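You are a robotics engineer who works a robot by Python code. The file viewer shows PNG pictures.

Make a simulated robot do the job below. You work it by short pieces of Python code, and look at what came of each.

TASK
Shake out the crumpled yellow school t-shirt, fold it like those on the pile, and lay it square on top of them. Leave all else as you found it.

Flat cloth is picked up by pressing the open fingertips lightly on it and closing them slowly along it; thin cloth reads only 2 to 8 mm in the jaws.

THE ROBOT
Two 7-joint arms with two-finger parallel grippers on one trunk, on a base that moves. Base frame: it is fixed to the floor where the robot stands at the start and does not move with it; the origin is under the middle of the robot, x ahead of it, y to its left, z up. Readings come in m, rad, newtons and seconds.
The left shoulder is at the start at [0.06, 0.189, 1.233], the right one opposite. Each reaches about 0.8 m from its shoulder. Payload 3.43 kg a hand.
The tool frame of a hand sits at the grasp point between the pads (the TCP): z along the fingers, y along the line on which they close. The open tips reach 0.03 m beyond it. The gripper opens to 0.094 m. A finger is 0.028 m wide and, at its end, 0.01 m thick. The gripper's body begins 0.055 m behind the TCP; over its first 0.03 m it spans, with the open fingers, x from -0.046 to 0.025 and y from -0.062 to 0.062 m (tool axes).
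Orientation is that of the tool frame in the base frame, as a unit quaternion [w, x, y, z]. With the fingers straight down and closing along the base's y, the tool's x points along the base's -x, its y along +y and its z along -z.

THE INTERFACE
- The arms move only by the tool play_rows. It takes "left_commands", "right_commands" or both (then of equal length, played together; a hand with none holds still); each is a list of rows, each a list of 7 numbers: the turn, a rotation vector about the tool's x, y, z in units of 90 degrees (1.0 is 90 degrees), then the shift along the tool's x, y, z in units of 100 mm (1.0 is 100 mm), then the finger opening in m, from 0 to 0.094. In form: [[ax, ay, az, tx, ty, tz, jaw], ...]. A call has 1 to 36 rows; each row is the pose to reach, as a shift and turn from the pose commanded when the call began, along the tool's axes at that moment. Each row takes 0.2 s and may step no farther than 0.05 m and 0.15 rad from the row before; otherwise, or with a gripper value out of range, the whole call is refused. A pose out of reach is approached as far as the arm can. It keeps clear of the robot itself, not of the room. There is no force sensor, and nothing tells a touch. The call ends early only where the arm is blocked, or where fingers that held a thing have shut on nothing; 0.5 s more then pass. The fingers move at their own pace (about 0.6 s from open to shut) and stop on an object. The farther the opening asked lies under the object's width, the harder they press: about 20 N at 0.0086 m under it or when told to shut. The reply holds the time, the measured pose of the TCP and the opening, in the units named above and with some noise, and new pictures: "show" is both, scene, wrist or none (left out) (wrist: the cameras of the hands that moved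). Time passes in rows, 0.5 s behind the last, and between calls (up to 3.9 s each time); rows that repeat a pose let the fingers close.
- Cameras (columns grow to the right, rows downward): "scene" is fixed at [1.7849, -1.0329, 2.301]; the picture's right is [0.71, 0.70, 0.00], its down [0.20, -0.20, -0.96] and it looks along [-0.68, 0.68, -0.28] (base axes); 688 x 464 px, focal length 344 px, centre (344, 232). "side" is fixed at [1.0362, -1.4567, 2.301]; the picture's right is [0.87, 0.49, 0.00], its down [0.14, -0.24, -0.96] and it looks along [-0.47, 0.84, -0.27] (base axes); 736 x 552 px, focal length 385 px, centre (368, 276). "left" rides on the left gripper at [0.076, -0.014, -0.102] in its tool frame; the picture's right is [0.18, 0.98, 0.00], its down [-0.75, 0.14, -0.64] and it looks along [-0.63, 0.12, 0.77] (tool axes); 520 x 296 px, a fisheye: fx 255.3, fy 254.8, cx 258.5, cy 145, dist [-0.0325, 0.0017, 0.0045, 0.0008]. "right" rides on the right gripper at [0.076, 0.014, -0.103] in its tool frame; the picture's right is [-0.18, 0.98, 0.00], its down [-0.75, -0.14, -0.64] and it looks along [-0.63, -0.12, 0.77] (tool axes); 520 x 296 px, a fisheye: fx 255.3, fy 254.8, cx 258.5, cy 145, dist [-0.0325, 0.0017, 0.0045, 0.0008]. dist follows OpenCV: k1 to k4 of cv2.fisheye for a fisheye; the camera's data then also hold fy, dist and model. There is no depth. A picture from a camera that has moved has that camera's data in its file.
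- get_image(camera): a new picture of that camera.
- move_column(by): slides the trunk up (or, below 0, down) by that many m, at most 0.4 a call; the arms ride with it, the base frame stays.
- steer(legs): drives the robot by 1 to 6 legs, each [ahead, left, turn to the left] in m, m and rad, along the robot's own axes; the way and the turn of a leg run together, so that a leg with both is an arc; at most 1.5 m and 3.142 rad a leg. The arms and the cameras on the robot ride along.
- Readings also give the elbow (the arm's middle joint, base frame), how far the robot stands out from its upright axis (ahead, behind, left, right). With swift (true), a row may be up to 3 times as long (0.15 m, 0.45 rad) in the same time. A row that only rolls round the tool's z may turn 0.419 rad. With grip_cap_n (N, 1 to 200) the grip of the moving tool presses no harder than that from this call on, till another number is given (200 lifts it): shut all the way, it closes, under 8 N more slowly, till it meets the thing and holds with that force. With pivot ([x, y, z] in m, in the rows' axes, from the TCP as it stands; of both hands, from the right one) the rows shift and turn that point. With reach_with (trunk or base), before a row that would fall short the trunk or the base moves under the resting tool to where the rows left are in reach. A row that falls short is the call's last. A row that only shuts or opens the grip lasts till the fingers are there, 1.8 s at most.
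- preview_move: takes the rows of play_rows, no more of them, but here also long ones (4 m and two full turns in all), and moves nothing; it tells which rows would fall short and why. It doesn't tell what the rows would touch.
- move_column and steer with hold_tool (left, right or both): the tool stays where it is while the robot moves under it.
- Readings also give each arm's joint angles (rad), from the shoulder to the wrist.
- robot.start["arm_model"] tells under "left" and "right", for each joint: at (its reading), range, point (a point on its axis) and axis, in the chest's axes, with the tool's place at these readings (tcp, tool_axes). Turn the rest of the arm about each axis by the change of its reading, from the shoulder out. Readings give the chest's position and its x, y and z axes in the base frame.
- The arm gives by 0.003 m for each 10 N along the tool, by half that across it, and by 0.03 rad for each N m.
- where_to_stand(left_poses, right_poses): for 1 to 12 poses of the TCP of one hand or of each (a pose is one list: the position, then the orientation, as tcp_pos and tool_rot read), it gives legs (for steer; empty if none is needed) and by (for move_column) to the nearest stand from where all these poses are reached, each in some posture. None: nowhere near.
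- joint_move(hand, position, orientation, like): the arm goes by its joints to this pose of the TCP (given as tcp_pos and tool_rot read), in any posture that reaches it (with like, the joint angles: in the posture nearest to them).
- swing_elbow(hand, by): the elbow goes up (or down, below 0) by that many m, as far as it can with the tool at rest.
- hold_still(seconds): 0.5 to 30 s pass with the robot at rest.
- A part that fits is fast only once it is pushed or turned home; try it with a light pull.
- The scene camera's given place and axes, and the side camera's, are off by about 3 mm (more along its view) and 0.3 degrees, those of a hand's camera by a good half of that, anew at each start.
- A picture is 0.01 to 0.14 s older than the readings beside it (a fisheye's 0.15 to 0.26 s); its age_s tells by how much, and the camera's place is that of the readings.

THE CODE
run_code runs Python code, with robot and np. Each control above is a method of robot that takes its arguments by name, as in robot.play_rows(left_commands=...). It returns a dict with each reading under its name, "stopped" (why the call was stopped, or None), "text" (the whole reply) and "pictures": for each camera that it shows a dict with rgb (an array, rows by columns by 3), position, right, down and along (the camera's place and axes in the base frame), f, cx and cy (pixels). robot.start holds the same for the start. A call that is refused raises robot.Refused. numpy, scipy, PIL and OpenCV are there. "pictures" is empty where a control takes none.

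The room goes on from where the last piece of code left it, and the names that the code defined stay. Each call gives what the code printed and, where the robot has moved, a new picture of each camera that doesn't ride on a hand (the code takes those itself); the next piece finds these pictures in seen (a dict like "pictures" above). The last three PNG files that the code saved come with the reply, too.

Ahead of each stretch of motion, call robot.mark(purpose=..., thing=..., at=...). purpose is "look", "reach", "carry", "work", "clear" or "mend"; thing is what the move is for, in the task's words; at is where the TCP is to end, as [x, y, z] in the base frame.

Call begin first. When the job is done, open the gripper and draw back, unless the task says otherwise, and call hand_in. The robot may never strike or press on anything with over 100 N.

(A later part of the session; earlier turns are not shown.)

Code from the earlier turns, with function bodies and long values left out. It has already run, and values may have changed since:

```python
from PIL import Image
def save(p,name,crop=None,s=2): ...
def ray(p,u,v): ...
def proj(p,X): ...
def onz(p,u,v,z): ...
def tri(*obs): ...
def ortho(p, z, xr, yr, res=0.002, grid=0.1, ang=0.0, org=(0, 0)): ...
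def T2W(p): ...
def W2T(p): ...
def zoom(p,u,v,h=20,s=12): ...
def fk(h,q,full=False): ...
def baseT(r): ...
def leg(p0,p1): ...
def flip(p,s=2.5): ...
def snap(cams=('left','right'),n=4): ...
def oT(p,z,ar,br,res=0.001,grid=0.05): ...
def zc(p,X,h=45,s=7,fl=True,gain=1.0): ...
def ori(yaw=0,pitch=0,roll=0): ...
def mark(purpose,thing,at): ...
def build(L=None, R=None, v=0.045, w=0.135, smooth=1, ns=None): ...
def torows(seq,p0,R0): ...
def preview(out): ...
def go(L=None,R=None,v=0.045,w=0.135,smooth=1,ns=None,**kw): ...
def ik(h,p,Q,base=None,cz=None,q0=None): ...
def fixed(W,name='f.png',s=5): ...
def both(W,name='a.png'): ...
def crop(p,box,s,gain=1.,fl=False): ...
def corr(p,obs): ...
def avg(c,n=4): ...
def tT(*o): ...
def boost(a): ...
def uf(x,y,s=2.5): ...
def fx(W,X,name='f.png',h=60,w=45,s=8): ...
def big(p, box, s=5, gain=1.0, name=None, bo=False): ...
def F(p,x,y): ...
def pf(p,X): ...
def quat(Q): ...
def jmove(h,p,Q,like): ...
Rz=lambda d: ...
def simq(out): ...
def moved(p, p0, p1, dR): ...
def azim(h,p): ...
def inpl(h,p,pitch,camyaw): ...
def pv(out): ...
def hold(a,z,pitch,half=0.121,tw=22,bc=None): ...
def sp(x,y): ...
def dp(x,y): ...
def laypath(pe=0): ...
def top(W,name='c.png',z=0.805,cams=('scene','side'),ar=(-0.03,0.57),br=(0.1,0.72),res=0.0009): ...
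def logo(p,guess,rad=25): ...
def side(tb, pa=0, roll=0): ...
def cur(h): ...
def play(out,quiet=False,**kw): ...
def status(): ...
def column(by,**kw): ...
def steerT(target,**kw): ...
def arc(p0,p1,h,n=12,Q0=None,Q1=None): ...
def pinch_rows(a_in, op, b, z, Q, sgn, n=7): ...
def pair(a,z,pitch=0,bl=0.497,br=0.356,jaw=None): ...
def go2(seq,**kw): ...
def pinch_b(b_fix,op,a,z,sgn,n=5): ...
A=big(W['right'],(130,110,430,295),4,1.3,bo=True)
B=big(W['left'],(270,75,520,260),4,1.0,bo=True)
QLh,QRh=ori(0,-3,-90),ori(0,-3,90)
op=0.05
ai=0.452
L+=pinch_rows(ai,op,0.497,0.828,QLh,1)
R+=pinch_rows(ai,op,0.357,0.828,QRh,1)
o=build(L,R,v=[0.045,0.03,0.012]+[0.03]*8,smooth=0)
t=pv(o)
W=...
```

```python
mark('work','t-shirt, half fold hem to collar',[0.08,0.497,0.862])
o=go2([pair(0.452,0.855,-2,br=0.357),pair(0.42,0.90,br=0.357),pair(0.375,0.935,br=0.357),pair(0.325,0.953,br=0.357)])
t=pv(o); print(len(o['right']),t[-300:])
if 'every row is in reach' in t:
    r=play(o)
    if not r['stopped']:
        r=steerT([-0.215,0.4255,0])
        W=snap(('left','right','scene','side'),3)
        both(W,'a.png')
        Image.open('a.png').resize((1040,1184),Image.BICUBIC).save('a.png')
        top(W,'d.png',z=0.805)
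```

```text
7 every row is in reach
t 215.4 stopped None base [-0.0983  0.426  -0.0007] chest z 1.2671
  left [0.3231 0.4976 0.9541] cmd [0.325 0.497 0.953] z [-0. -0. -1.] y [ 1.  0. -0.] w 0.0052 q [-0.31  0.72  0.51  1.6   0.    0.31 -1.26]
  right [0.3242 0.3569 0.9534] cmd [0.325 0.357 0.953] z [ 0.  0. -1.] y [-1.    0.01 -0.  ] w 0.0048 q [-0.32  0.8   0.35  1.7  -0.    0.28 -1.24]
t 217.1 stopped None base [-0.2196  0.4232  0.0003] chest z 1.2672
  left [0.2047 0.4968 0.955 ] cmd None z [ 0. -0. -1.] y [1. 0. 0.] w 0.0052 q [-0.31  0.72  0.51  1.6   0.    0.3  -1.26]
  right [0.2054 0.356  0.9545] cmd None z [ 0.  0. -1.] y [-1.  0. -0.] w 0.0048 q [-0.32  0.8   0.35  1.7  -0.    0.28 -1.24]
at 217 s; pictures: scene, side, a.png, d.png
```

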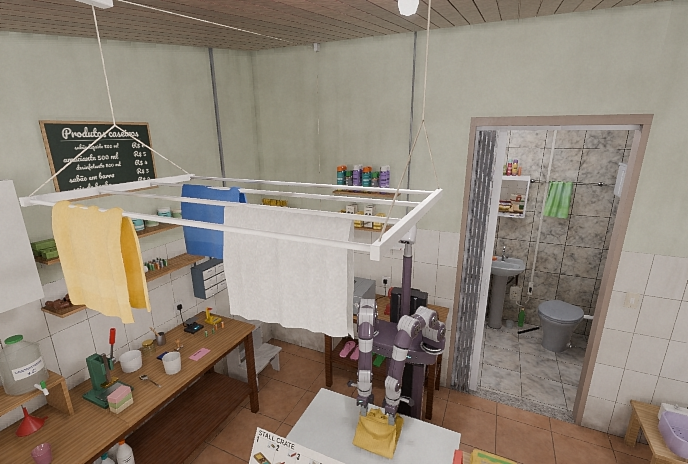

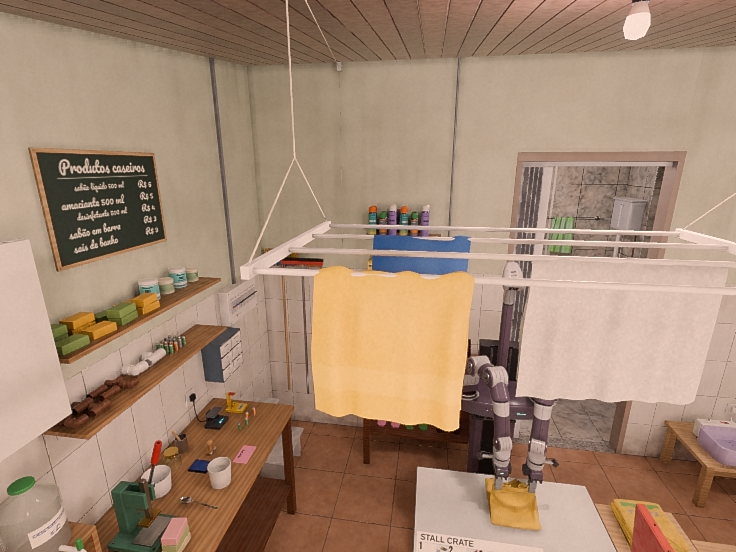

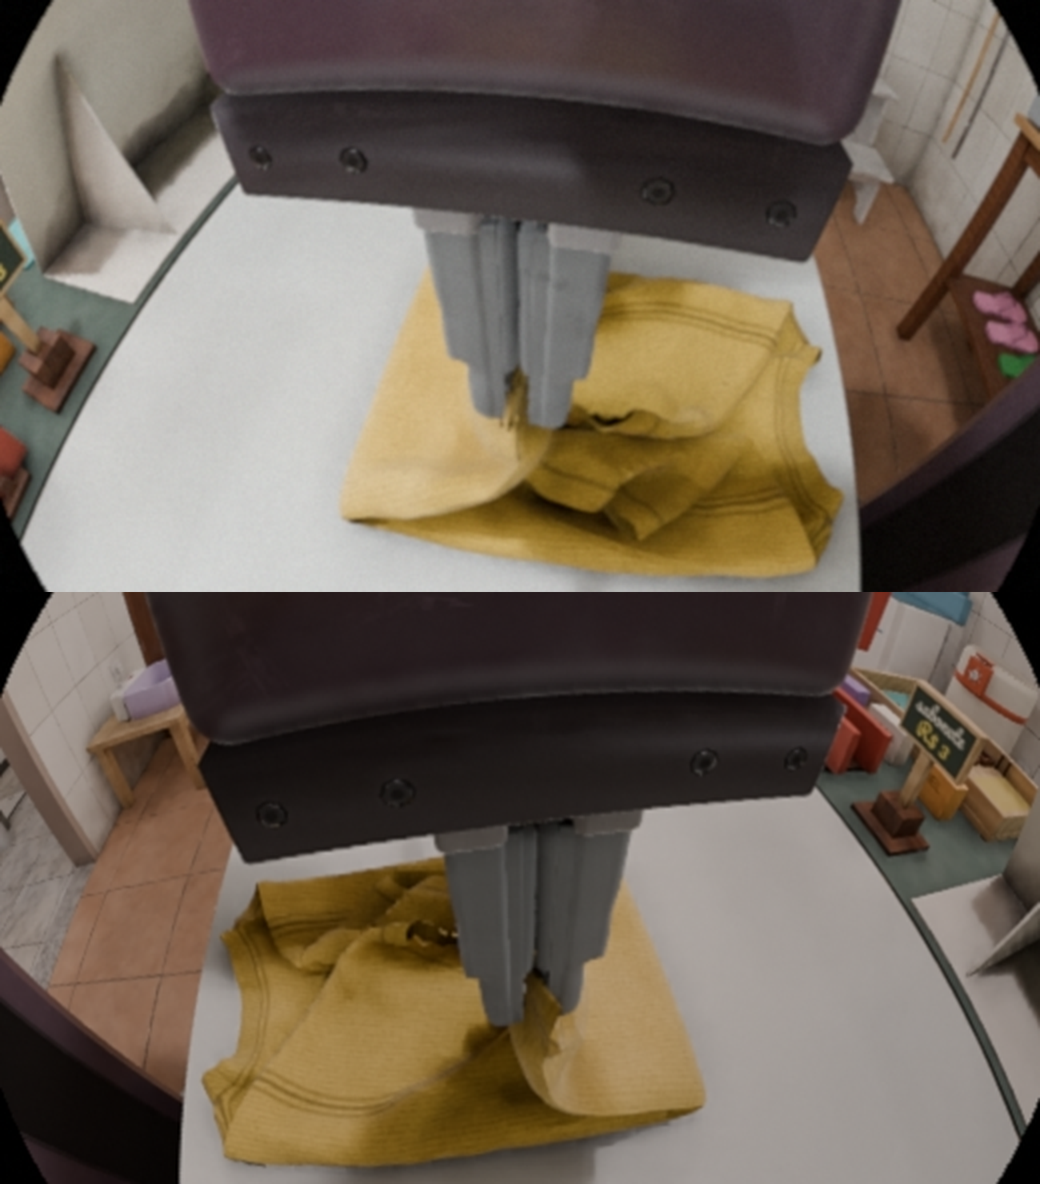

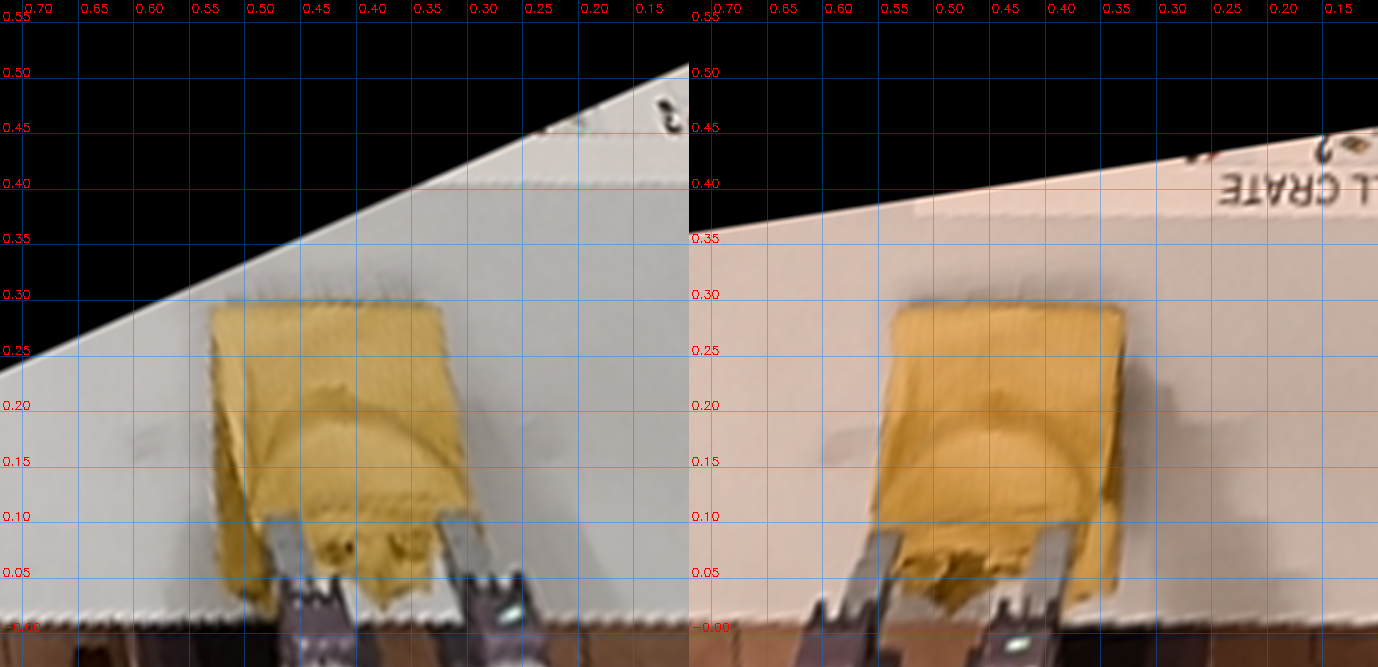

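```python
o=go2([pair(0.16,0.935,br=0.357),pair(0.115,0.90,br=0.357),pair(0.09,0.874,br=0.357),pair(0.078,0.862,br=0.357)])
t=pv(o); print(len(o['right']),t[-300:])
if 'every row is in reach' in t:
    r=play(o)
    W=snap(('left','right','scene','side'),4)
    both(W,'a.png')
    Image.open('a.png').resize((1040,1184),Image.BICUBIC).save('a.png')
    top(W,'c.png',z=0.81,cams=('left','right'),ar=(-0.03,0.35),br=(0.27,0.6),res=0.0005)
    top(W,'d.png',z=0.81,ar=(-0.03,0.35),br=(0.27,0.6),res=0.0005)
```

```text
6 every row is in reach
t 219.6 stopped None base [-0.2195  0.4232  0.0003] chest z 1.268
  left [0.0799 0.4975 0.8615] cmd [0.078 0.497 0.862] z [-0. -0. -1.] y [ 1.  0. -0.] w 0.0052 q [-0.46  0.86  0.69  1.78 -0.01 -0.19 -1.11]
  right [0.0794 0.3573 0.8614] cmd [0.078 0.357 0.862] z [ 0. -0. -1.] y [-1.    0.01 -0.  ] w 0.0048 q [-0.48  0.93  0.57  1.85  0.01 -0.22 -1.1 ]
at 220 s; pictures: scene, side, a.png, c.png, d.png
```

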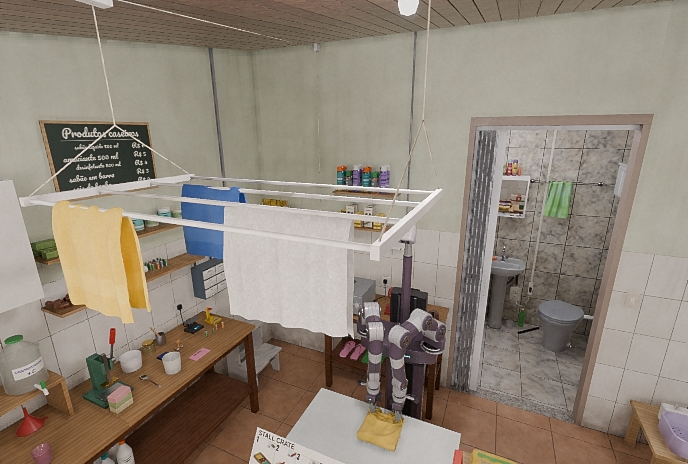

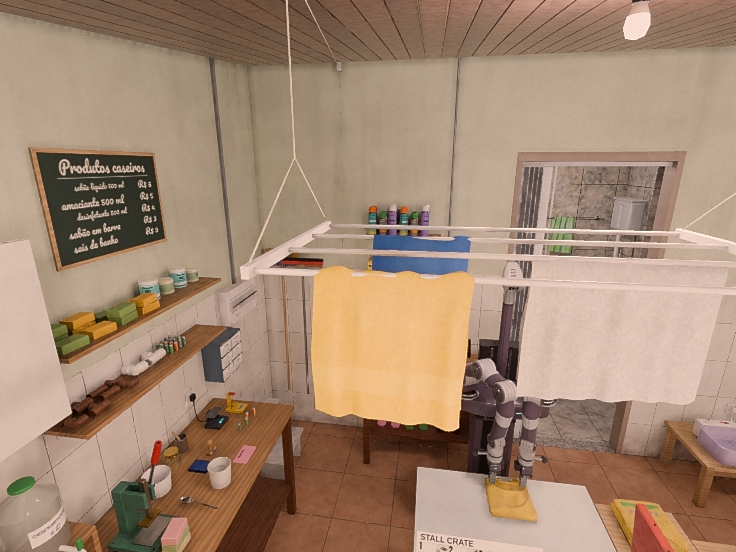

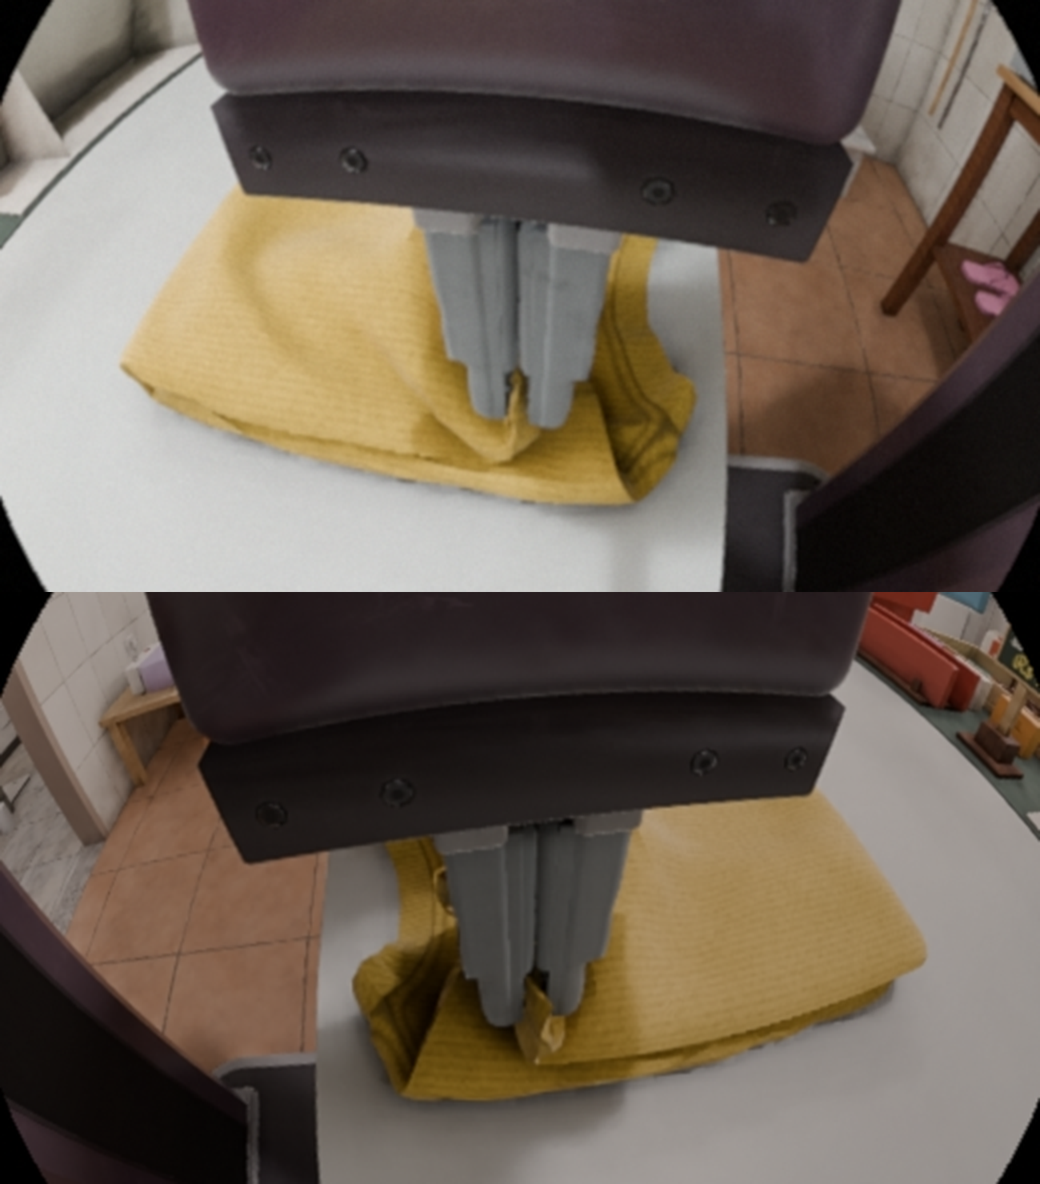

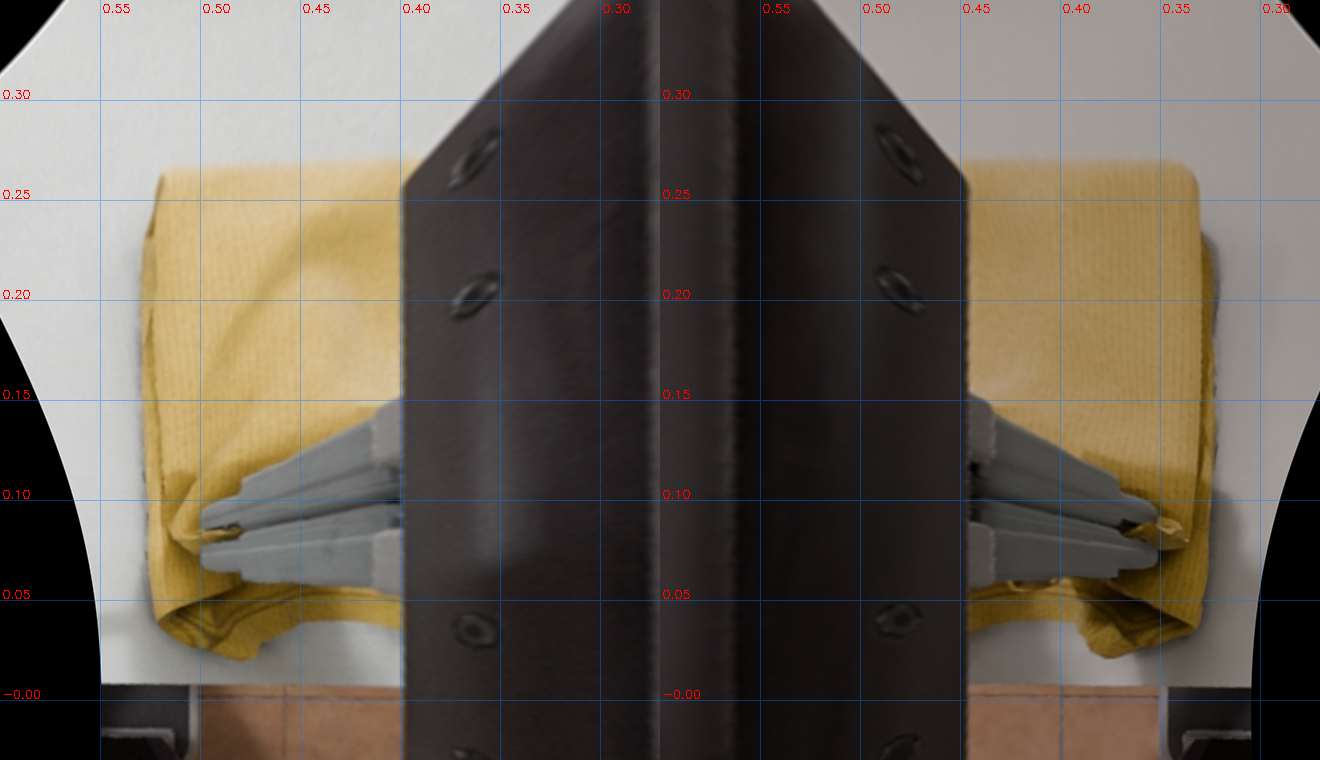

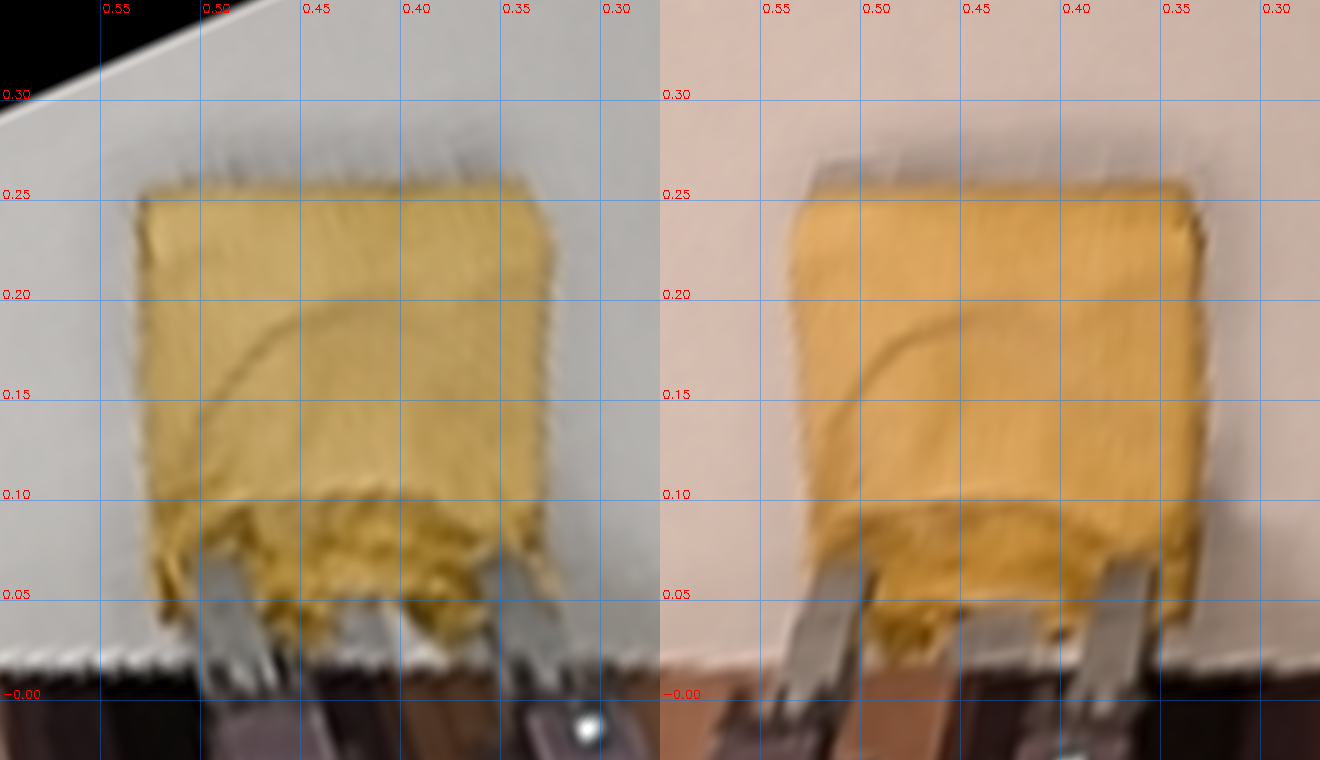

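```python
W=snap(('left','right','scene','side'),8)
fx(W,[0.12,0.427,0.82],'f.png',h=32,w=38,s=13)
A=big(W['left'],(170,100,380,270),5,1.0,bo=True); B=big(W['right'],(150,105,360,275),5,1.3,bo=True)
Image.fromarray(np.hstack([A,B])).save('a.png')
for c in ('scene','side'): print(c,W2T(W[c]['position']))
```

```text
scene crop origin 344 390 scale 13
side crop origin 469 459 scale 13
scene [1.5324 0.8512 2.301 ]
side [1.6656 0.0012 2.301 ]
at 220 s; pictures: f.png
```

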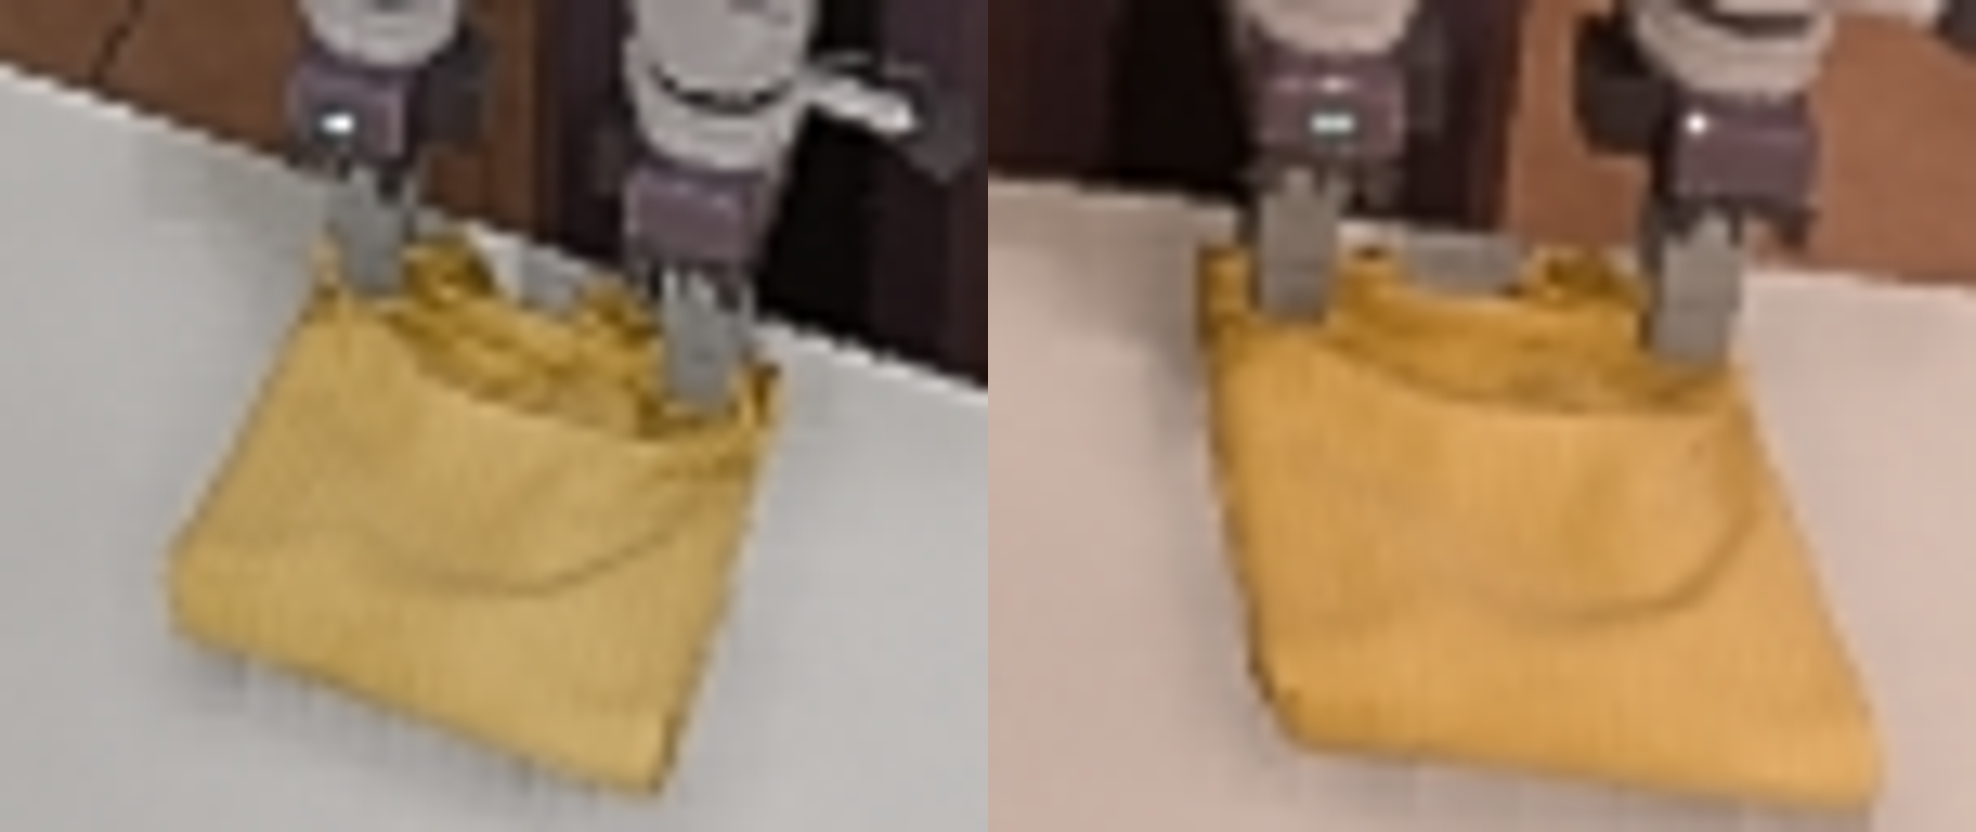

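```python
A=big(W['left'],(170,100,380,270),4.5,1.0,bo=True); B=big(W['right'],(150,105,360,275),4.5,1.3,bo=True)
Image.fromarray(np.hstack([A,B])).save('a.png')
def fp(c,x,y,org,s=13): return (W[c],org[0]+(x+0.5)/s-0.5,org[1]+(y+0.5)/s-0.5)
so=(344,390); si=(469,459)
for n,(p,q) in {'line mid':((540,405),(1560-988,410)),'fold right corner':((180,625),(1290-988,742)),'fold left corner':((655,792),(1875-988,800)),'wrinkle':((520,595),(1590-988,618))}.items():
    print(n,tT(fp('scene',*p,so),fp('side',*q,si)))
```

```text
line mid (array([0.1346, 0.4455, 0.8464]), [0.0012, 0.0012])
fold right corner (array([0.2526, 0.3383, 0.8055]), [0.0002, 0.0002])
fold left corner (array([0.2495, 0.5286, 0.8086]), [0.0004, 0.0004])
wrinkle (array([0.1769, 0.4526, 0.7966]), [0.0001, 0.0001])
at 220 s; pictures: a.png
```

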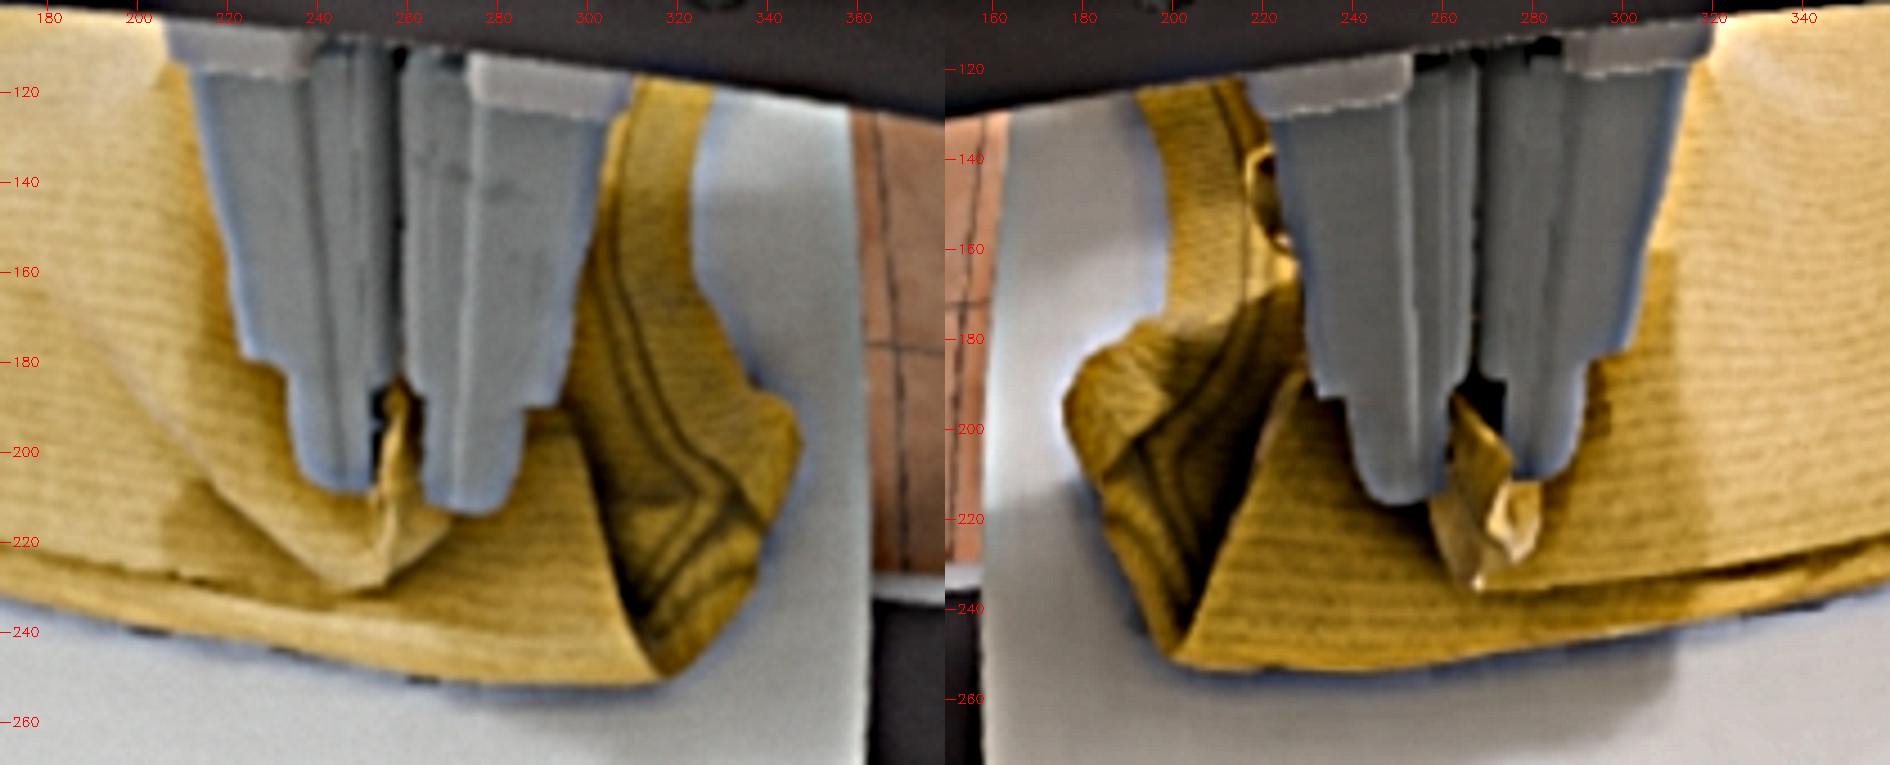

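```python
def tipF(af,zf,op,p):
    s,c=np.sin(np.radians(p)),np.cos(np.radians(p))
    return af-0.03*s-op/2*c, zf+0.03*c-op/2*s
def pairF(af,zf,op,p,bl=0.502,br=0.352,jaw='op'):
    a,z=tipF(af,zf,op,p); return pair(a,z,p,bl,br,op if jaw=='op' else jaw)
o=go2([pair(0.068,0.858,2,0.500,0.354,0.0),pairF(0.063,0.823,0.005,4,jaw=0.0)],smooth=0)
print(pv(o)[-200:])
o_all=go2([pair(0.068,0.858,2,0.500,0.354,0.0),pairF(0.063,0.823,0.005,4,jaw=0.0),pairF(0.064,0.824,0.02,6),pairF(0.064,0.825,0.036,8),pairF(0.064,0.825,0.05,8),pairF(0.064,0.815,0.05,8),pairF(0.064,0.8035,0.05,8)],smooth=0)
print(pv(o_all)[-300:]); print([ (np.round(x[0],4),round(x[2],3)) for x in o_all['left']])
mark('work','t-shirt, half fold hem to collar',[0.058,0.502,0.853])
r=play(o)
W=snap(('left','right','scene','side'),4)
top(W,'c.png',z=0.803,cams=('left','right'),ar=(-0.03,0.30),br=(0.29,0.57),res=0.0004)
top(W,'d.png',z=0.81,ar=(-0.03,0.35),br=(0.27,0.6),res=0.0005)
```

```text
every row is in reach
every row is in reach
[(array([0.068, 0.5  , 0.858]), np.float64(0.0)), (array([0.0584, 0.502 , 0.8528]), np.float64(0.0)), (array([0.0509, 0.502 , 0.8528]), np.float64(0.02)), (array([0.042 , 0.502 , 0.8522]), np.float64(0.036)), (array([0.0351, 0.502 , 0.8512]), np.float64(0.05)), (array([0.0351, 0.502 , 0.8412]), np.float64(0.05)), (array([0.0351, 0.502 , 0.8297]), np.float64(0.05))]
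STOPPED t: 221.0
left_tcp_pos: [0.9433, 0.211, 0.8571]
left_tool_rot: [0.016, 0.983, 0.182, 0.003]
left_width: 0.0052
left_joint angles: [-0.469, 0.864, 0.724, 1.789, 0.058, -0.269, -1.152]
left_elbow: [0.937, 0.189, 1.3341]
right_tcp_pos: [0.8042, 0.16, 0.8565]
right_tool_rot: [0.004, -0.174, 0.985, -0.015]
right_width: 0.0048
right_joint angles: [-0.485, 0.935, 0.607, 1.866, 0.044, -0.297, -1.117]
right_elbow: [0.8289, 0.142, 1.332]
left joints allow a turn about the tool's z of: [0.175, -6.283]
right joints allow a turn about the tool's z of: [4.014, -1.745]
trunk travel left (down, up): [-0.84, 0.15]
robot x, y, heading: [0.7679, 0.4564, -1.211]
stands out: [0.39, 0.26, 0.28, 0.28]
chest position: [0.7701, 0.4539, 1.2679]
chest axes: [[0.3539, -0.9353, -0.0017], [0.9353, 0.3539, -0.0001], [0.0007, -0.0016, 1.0]]
stopped in row 2 (right hand): the arm was blocked; the commanded pose is now the measured one
t 221.0 stopped stopped in row 2 (right hand): the arm was blocked; the commanded pose is now the measured one base [-0.2195  0.4232  0.0003] chest z 1.2679
  left [0.0719 0.501  0.8571] cmd None z [ 0.03  0.   -1.  ] y [1.   0.01 0.03] w 0.0052 q [-0.47  0.86  0.72  1.79  0.06 -0.27 -1.15]
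  right [0.0707 0.3529 0.8565] cmd None z [ 0.03  0.   -1.  ] y [-1.    0.01 -0.03] w 0.0048 q [-0.48  0.94  0.61  1.87  0.04 -0.3  -1.12]
at 221 s; pictures: scene, side, c.png, d.png
```

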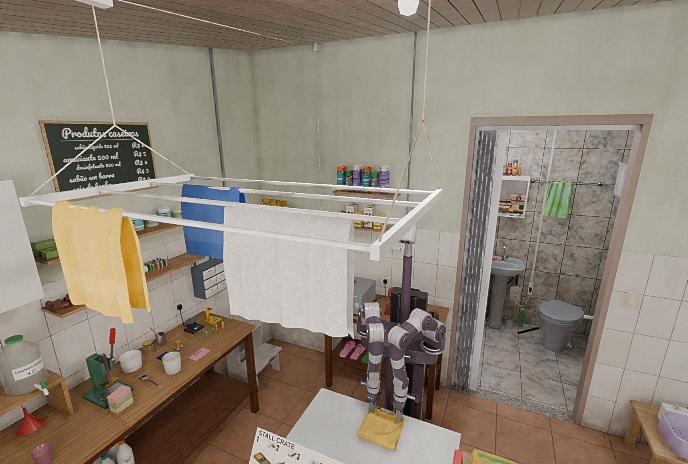

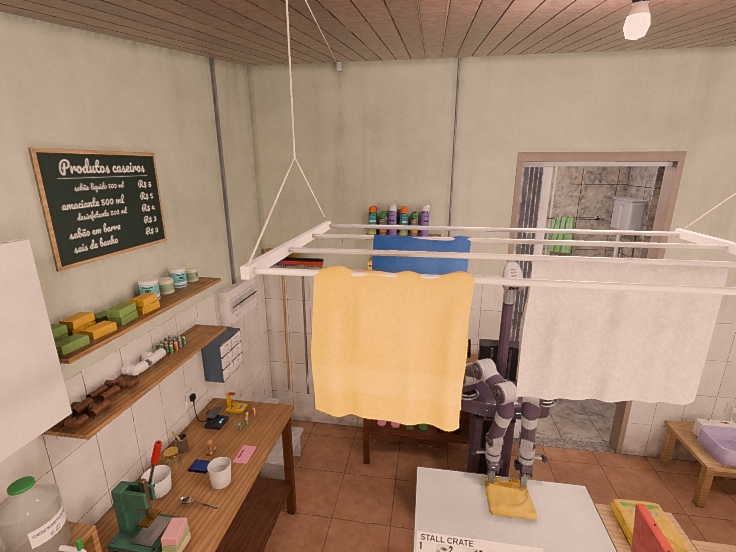

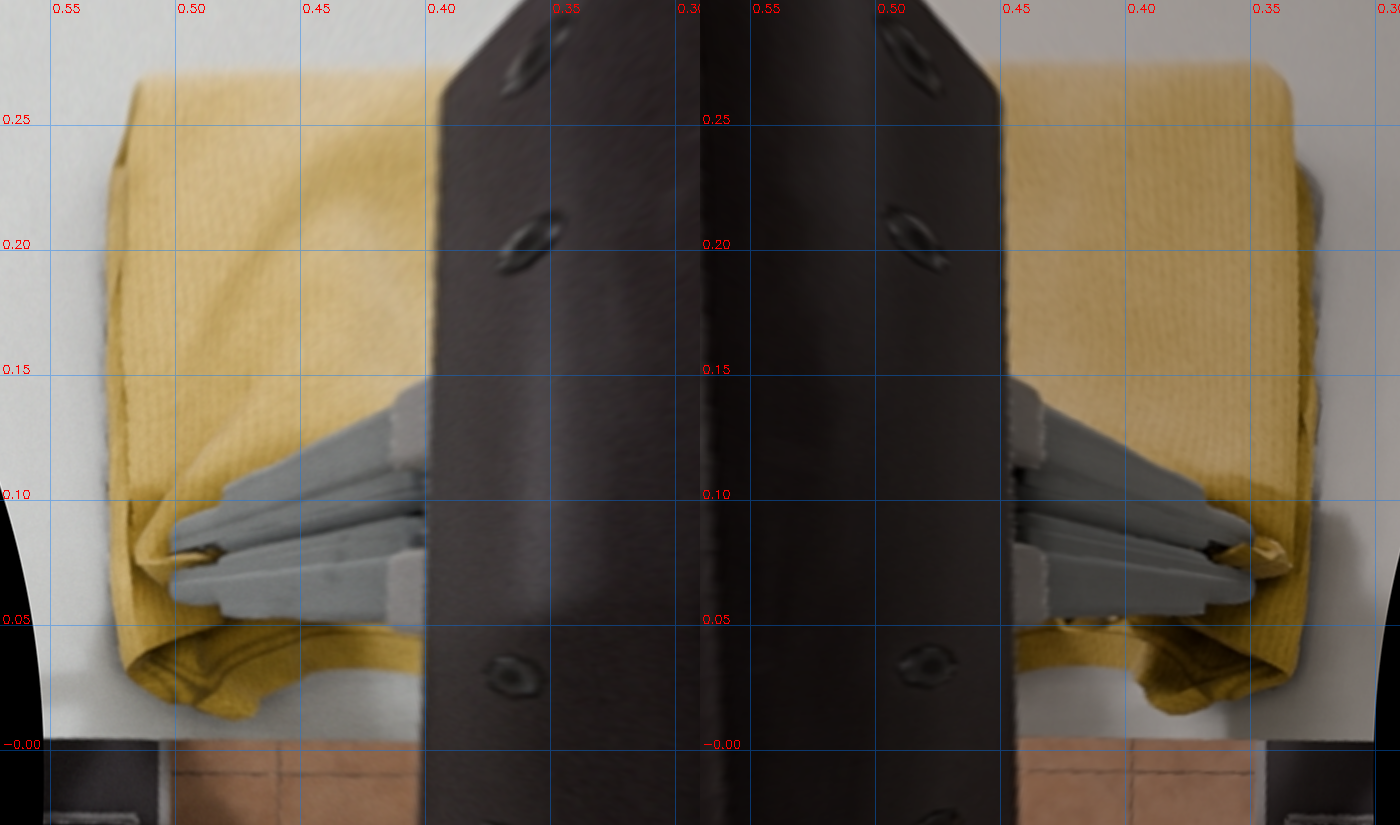

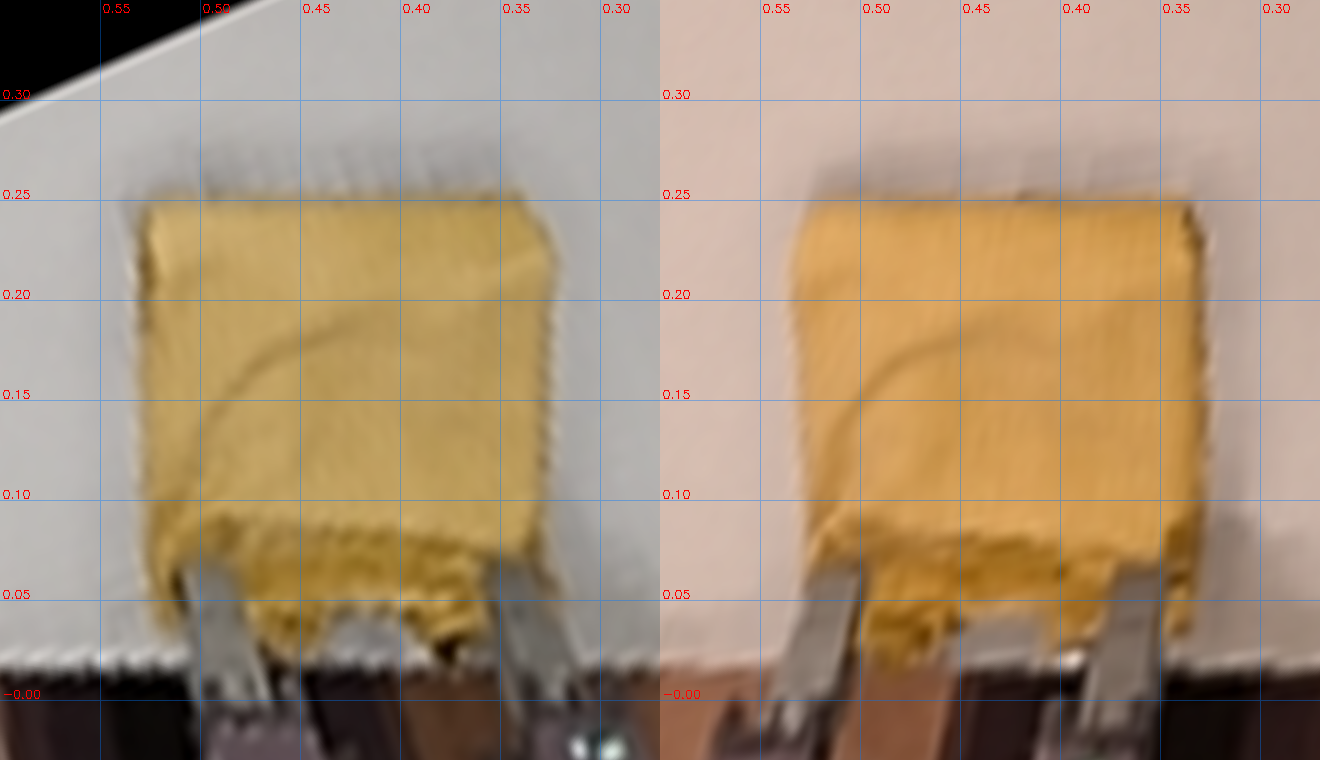

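```python
am=robot.start['arm_model']
for h in ('left','right'):
    js=am[h]['joints'] if 'joints' in am[h] else am[h]
    print(h,[ (np.round(j['range'],2).tolist()) for j in js] if isinstance(js,list) else js.keys())
W=snap(('left','right','scene','side'),8)
fx(W,[0.03,0.427,1.1],'f.png',h=80,w=70,s=7)
both(W,'a.png')
Image.open('a.png').resize((1040,1184),Image.BICUBIC).save('a.png')
```

```text
left dict_keys(['at', 'range', 'point', 'axis', 'slides', 'tcp', 'tool_axes'])
right dict_keys(['at', 'range', 'point', 'axis', 'slides', 'tcp', 'tool_axes'])
scene crop origin 319 287 scale 7
side crop origin 440 348 scale 7
at 221 s; pictures: f.png, a.png
```

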